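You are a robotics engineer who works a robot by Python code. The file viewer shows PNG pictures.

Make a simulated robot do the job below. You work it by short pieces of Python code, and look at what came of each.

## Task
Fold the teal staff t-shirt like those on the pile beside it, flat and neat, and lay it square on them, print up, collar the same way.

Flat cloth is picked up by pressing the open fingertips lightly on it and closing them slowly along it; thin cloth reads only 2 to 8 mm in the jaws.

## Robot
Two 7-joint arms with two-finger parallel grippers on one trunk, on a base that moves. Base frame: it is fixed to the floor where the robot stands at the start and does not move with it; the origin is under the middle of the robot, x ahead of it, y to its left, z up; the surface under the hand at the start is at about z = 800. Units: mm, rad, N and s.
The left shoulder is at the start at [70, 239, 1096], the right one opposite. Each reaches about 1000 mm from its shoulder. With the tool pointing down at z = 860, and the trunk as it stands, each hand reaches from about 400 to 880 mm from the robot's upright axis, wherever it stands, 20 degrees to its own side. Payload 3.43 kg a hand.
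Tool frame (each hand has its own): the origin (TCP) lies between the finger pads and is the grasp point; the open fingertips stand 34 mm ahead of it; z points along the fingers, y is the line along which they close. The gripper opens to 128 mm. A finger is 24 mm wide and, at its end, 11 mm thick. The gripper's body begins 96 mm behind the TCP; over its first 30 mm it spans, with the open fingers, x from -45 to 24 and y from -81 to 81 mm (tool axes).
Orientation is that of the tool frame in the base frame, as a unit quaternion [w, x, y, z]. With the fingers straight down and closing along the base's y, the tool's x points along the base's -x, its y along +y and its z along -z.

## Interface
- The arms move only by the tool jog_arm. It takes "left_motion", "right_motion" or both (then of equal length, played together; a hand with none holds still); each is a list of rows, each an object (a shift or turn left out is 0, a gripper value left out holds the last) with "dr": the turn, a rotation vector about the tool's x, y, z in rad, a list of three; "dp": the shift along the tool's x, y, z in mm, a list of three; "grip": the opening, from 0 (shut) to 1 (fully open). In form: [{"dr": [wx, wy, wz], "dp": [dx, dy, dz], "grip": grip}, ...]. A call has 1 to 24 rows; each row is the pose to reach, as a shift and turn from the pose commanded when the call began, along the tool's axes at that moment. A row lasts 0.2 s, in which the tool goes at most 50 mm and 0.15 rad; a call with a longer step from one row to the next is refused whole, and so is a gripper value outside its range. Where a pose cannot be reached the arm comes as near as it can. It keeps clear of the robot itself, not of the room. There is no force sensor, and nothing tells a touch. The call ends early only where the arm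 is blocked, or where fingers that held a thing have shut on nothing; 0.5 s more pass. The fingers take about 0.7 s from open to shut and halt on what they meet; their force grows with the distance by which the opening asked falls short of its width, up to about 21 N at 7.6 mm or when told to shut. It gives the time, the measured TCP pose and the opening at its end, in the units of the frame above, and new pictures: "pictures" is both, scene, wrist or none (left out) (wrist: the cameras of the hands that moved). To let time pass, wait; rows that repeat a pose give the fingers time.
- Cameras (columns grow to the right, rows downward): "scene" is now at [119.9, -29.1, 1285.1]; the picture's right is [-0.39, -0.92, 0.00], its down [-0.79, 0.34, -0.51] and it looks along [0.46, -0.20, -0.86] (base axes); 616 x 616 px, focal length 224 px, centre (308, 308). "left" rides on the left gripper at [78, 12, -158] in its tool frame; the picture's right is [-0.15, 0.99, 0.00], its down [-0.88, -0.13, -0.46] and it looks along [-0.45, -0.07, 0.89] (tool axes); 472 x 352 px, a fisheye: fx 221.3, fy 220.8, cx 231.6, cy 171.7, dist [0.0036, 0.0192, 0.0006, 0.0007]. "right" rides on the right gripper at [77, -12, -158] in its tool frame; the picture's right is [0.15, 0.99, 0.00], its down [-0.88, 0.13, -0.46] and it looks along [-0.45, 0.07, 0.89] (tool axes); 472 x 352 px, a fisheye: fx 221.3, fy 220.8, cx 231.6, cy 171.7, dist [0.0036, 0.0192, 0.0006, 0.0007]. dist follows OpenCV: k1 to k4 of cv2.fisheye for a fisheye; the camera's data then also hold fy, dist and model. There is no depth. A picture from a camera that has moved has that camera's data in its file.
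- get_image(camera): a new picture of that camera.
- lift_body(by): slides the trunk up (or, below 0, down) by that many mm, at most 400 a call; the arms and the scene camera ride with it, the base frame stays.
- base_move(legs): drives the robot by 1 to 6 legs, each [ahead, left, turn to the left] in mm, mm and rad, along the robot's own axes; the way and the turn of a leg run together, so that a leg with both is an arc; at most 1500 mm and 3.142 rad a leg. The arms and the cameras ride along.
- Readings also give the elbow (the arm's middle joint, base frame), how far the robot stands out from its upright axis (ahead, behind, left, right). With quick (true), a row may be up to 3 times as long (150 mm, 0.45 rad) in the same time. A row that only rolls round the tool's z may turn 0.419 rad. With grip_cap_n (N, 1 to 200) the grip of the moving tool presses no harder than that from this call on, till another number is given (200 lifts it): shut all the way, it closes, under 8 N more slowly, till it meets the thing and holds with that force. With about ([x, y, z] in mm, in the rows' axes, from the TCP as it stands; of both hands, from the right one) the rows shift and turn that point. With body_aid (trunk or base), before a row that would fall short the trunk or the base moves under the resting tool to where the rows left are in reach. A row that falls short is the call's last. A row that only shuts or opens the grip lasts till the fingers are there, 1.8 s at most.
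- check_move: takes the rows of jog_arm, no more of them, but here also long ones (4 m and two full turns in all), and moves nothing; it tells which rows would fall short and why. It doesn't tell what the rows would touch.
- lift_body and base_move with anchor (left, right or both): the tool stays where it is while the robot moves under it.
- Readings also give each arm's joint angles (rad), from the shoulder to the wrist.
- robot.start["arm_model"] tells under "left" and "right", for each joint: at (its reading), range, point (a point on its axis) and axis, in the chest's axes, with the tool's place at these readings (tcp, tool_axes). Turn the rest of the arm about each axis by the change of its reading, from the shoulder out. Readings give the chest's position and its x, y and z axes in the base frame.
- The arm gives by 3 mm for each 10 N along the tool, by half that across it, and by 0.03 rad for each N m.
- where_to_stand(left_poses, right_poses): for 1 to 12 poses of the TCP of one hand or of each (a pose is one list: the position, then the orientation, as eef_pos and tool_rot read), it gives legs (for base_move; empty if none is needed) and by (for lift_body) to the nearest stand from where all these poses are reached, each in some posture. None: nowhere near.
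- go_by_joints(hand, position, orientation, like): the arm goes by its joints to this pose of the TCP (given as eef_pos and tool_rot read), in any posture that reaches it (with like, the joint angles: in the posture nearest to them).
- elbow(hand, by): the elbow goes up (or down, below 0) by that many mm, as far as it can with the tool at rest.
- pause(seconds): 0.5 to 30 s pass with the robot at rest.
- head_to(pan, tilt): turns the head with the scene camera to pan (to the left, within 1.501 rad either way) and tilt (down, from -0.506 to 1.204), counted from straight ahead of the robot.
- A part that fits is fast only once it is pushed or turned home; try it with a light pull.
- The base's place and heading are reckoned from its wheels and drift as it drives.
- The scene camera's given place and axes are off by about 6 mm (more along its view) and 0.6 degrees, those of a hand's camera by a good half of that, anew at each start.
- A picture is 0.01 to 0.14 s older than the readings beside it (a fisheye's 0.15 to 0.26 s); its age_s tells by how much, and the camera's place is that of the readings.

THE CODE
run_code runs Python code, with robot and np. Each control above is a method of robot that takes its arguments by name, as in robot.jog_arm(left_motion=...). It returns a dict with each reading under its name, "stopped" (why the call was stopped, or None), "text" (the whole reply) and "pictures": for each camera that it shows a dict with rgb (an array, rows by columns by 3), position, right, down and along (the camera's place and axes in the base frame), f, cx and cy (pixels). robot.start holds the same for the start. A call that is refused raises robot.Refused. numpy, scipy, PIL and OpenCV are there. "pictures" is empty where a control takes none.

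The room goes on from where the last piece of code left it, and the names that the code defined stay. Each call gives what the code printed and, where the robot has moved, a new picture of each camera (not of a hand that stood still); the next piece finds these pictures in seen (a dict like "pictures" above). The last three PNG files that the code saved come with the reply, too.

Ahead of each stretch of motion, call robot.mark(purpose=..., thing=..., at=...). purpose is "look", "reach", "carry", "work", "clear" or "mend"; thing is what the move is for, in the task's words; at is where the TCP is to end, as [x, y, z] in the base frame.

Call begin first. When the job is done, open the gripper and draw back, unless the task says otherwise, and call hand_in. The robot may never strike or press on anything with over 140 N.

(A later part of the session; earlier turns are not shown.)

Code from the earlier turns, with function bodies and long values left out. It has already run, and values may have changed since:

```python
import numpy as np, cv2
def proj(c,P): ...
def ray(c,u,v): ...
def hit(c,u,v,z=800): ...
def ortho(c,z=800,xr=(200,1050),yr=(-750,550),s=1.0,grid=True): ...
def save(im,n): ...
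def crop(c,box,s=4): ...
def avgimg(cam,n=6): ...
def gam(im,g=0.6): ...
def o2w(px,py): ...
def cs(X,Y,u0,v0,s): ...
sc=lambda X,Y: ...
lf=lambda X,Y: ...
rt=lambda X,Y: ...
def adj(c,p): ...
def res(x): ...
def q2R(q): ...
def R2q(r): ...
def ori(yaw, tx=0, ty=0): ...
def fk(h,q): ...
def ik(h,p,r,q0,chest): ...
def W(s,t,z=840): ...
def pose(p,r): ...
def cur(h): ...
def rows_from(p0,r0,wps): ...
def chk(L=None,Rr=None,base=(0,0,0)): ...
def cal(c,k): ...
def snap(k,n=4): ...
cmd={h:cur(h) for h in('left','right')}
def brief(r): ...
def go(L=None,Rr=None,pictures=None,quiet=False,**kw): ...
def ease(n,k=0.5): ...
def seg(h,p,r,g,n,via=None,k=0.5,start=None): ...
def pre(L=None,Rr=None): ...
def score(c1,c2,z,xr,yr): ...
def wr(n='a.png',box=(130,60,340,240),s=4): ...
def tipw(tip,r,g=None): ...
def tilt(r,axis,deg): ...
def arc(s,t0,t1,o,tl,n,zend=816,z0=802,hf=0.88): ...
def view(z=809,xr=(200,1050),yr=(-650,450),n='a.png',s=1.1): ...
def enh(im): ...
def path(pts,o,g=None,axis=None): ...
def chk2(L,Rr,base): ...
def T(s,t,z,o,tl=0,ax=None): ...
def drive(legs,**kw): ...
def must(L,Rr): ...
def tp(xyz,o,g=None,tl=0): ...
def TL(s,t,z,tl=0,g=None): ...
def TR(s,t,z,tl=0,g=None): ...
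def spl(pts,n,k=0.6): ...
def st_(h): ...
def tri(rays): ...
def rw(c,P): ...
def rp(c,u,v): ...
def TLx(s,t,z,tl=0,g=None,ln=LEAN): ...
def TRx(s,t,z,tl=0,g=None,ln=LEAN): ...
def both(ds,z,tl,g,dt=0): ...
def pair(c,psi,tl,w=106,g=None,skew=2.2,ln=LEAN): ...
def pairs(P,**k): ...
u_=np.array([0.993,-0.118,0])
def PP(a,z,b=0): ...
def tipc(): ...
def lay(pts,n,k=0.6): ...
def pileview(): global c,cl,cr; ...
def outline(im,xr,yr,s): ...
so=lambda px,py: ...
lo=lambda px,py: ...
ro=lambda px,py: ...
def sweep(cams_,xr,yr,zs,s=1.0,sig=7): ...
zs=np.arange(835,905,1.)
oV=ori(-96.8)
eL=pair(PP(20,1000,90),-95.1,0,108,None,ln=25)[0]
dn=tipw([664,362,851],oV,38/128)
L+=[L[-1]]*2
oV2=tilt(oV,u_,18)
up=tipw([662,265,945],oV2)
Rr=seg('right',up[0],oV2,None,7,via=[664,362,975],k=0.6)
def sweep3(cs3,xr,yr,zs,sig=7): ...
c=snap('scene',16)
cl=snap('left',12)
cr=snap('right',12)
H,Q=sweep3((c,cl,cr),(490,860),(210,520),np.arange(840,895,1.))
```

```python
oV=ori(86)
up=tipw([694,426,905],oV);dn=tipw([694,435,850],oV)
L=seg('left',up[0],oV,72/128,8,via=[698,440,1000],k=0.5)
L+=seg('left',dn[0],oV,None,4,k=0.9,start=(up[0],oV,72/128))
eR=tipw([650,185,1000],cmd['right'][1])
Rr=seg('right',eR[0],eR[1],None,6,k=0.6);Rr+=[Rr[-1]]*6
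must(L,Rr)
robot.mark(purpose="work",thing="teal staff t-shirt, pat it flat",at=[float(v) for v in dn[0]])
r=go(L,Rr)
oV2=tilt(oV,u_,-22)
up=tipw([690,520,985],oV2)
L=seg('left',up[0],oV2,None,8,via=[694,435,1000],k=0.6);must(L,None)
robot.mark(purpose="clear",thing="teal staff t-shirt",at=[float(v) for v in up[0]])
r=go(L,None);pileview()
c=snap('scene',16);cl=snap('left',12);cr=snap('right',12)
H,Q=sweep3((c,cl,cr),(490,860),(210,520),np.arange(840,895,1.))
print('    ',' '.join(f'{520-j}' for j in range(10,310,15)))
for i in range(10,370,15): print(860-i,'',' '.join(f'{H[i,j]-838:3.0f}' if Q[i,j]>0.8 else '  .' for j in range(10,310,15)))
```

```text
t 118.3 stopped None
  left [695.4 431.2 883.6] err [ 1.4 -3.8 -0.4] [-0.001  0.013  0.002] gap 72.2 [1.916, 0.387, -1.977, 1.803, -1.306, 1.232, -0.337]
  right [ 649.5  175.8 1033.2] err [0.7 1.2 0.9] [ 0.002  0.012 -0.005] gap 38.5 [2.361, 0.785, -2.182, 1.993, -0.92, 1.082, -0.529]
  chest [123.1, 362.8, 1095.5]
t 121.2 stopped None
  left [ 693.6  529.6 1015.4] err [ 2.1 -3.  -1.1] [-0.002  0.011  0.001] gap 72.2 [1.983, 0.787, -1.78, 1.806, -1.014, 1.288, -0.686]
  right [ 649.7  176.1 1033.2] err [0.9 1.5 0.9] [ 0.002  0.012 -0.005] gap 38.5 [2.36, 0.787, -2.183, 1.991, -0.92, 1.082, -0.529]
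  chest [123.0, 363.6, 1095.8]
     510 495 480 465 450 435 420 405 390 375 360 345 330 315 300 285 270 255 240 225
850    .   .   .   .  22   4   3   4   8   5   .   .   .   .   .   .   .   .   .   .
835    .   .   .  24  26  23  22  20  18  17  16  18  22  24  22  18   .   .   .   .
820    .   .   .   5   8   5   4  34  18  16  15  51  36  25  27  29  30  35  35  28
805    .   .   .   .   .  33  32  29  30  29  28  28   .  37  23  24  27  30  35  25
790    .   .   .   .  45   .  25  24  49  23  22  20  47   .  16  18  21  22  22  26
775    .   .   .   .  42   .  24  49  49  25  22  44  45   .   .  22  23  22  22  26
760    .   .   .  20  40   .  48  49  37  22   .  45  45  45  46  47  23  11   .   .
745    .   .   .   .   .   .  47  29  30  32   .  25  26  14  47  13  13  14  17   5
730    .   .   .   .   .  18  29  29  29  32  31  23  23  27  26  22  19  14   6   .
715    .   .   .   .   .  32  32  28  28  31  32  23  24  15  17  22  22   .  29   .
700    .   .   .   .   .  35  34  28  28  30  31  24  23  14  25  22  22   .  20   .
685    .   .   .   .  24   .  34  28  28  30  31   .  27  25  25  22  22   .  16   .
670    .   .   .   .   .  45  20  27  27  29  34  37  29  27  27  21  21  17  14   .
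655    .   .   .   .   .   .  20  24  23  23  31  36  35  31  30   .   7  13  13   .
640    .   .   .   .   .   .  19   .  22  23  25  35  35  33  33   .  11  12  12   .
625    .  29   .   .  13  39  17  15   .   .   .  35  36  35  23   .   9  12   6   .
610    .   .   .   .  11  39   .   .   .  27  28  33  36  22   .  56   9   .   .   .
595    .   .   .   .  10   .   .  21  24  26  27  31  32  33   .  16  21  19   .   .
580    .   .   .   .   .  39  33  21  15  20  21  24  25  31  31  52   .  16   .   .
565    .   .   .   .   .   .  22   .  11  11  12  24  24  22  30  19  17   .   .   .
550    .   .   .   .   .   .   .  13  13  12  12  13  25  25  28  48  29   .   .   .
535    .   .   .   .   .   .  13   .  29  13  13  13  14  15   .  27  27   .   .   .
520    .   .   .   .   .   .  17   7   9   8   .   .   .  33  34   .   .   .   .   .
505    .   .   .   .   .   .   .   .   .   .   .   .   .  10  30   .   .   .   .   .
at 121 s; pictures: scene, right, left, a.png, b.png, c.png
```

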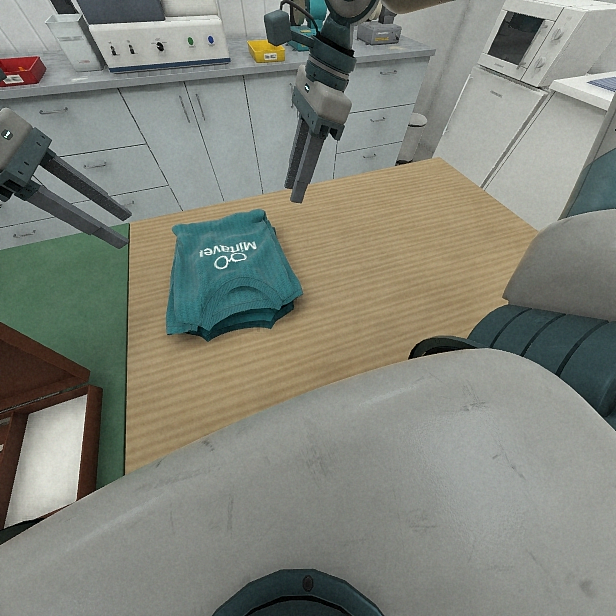

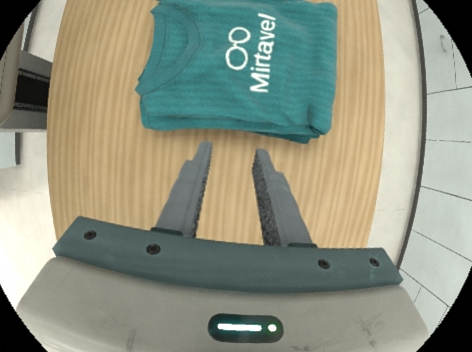

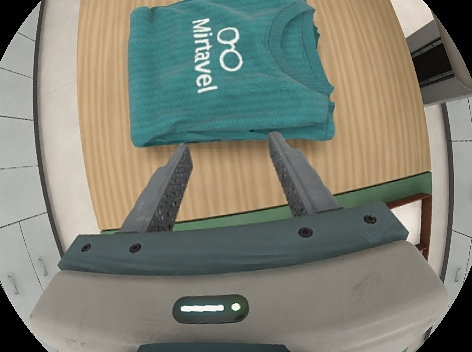

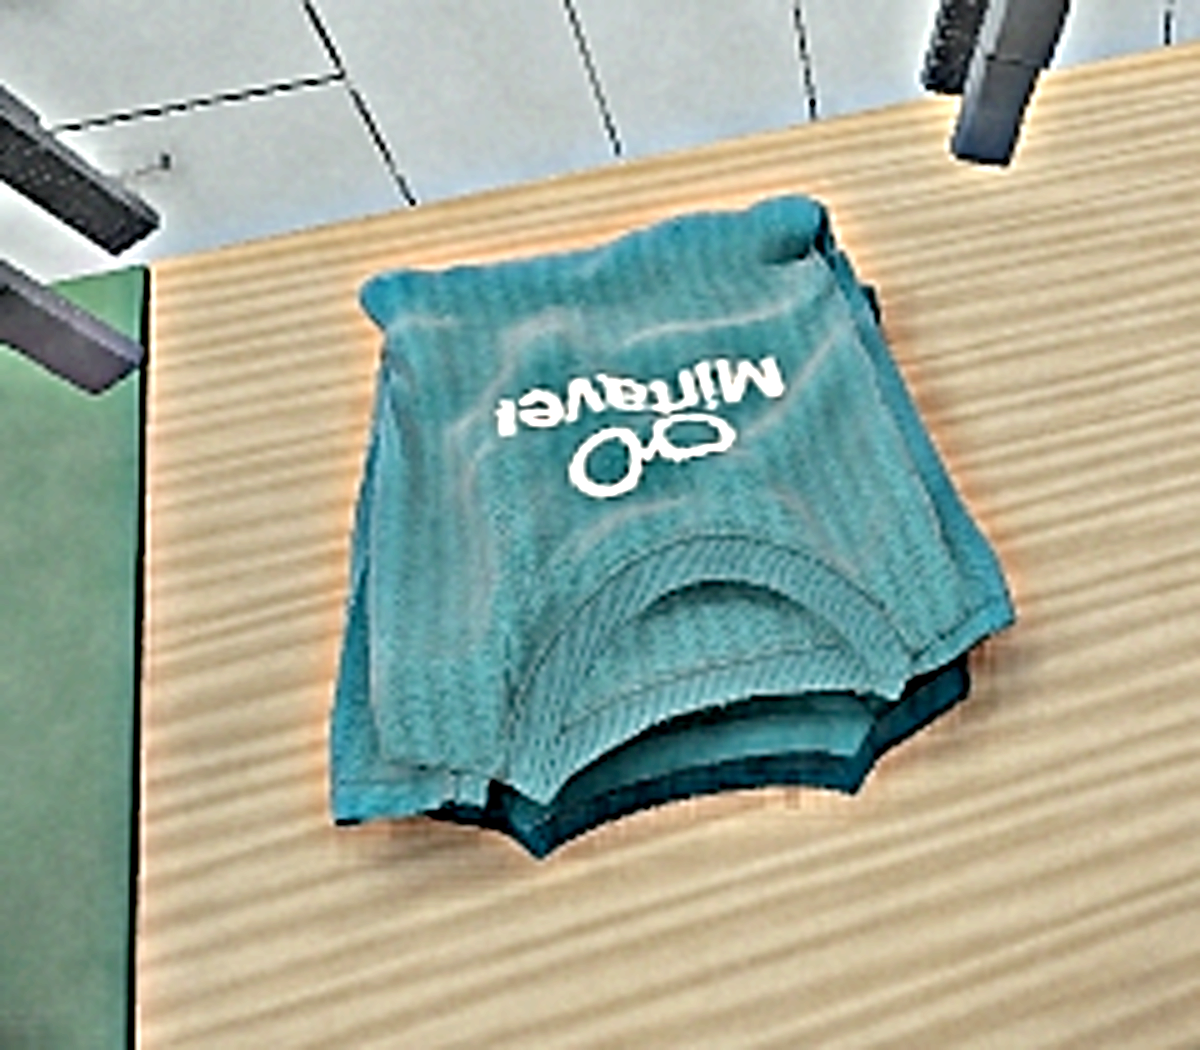

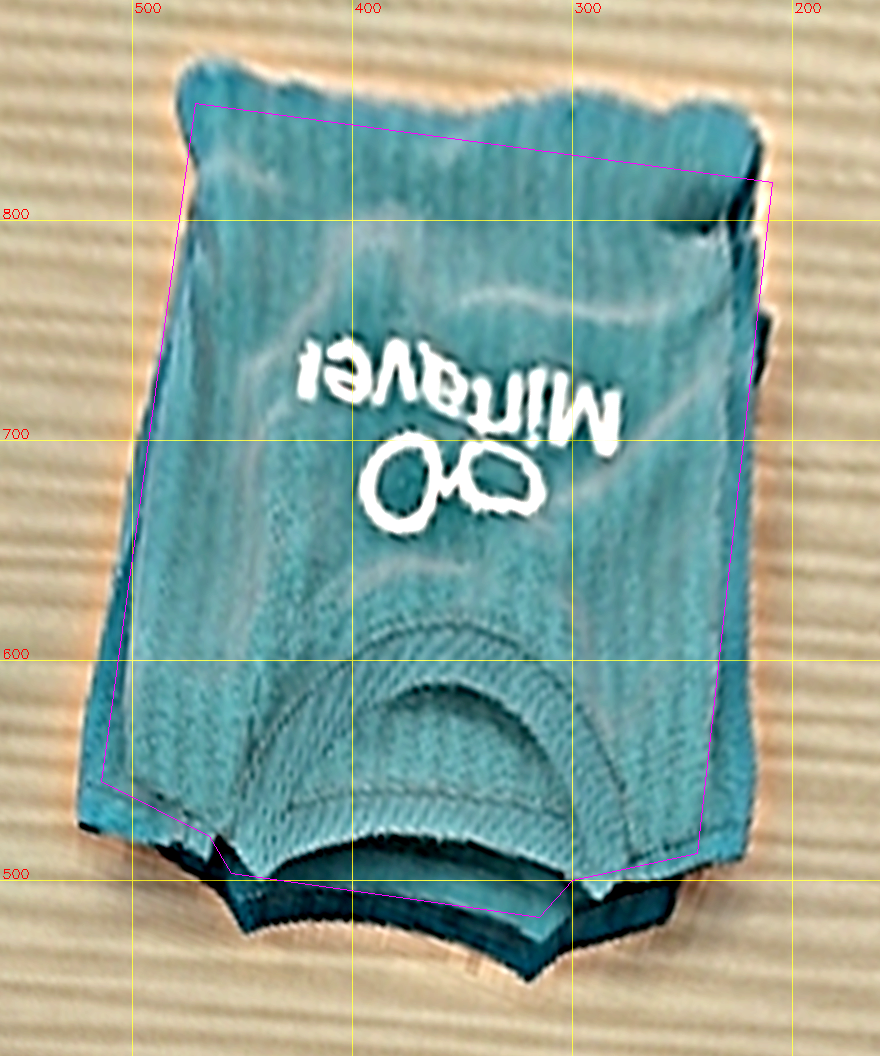

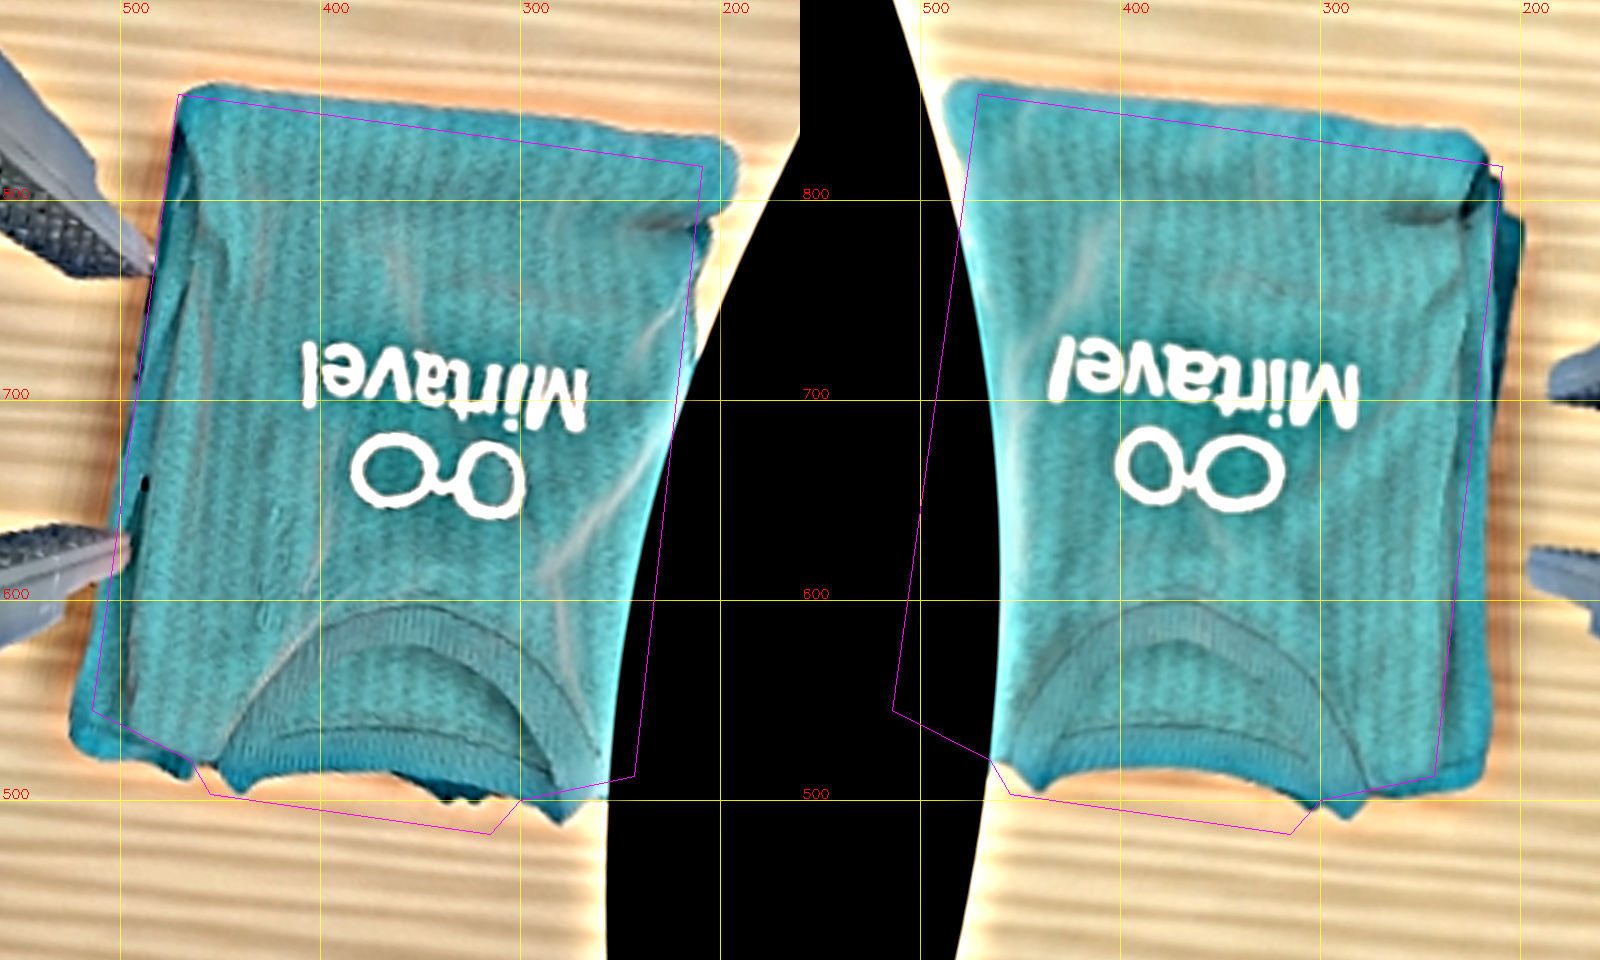

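```python
pl=cmd['left'][0]+[-70,30,45];pr=cmd['right'][0]+[-50,-15,30]
L=seg('left',pl,cmd['left'][1],1.0,5,k=0.8);Rr=seg('right',pr,cmd['right'][1],1.0,5,k=0.8);must(L,Rr)
robot.mark(purpose="clear",thing="teal staff t-shirt",at=[float(v) for v in pl])
r=go(L,Rr)
c=snap('scene',8);save(gam(crop(c,(120,170,340,370),5),0.8),'a.png')
```

```text
t 123.1 stopped None
  left [ 623.1  560.4 1060.1] err [ 1.6 -2.2 -1.4] [-0.     0.012 -0.001] gap 128.0 [2.096, 0.923, -1.747, 1.983, -0.953, 1.351, -0.604]
  right [ 599.3  160.6 1062.8] err [0.5 1.  0.5] [ 0.002  0.012 -0.005] gap 128.0 [2.459, 0.876, -2.159, 2.103, -0.895, 1.148, -0.469]
  chest [122.4, 363.7, 1096.3]
at 123 s; pictures: scene, right, left, a.png
```

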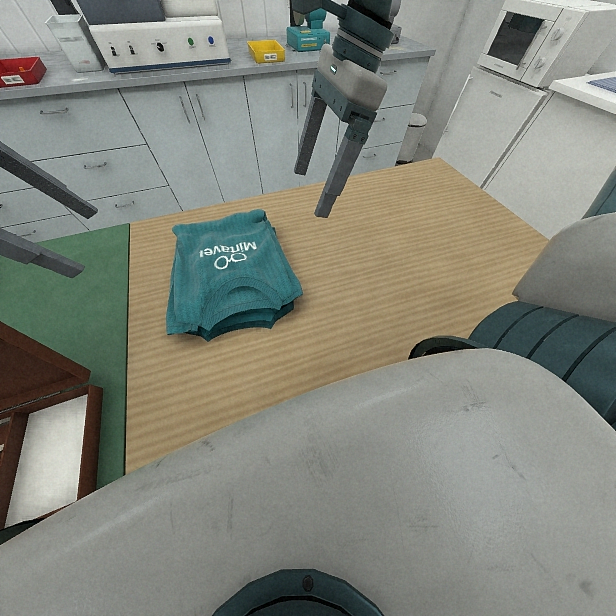

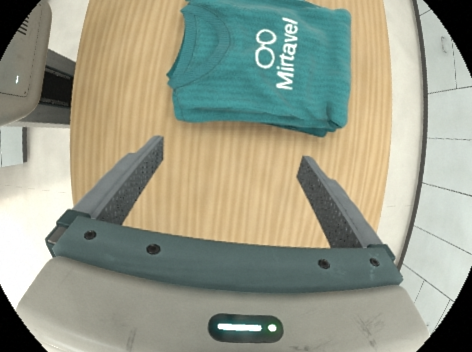

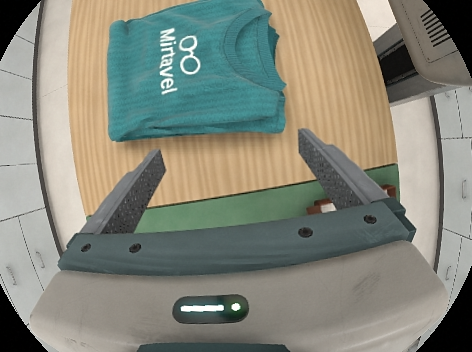

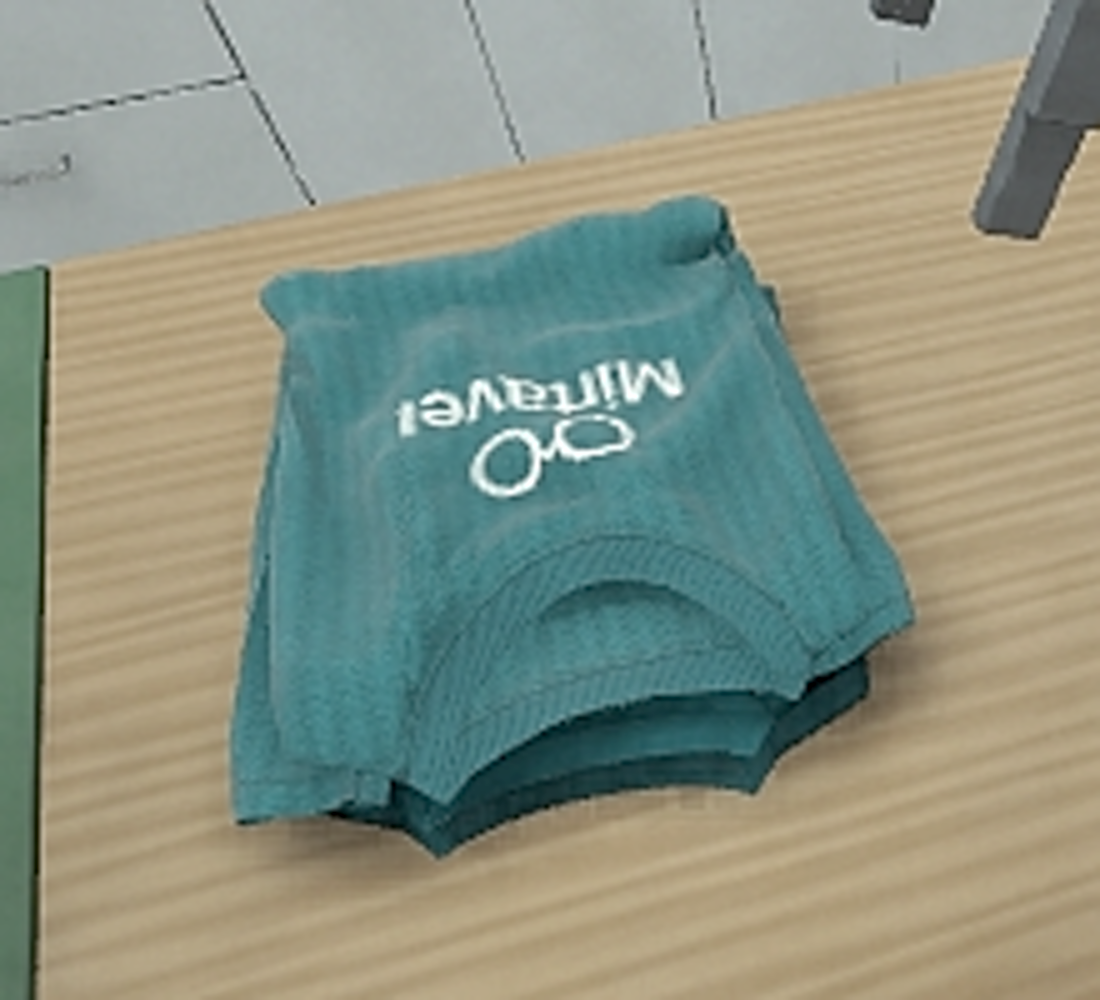

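Request:
hand_in()

```text
Handed in.
```

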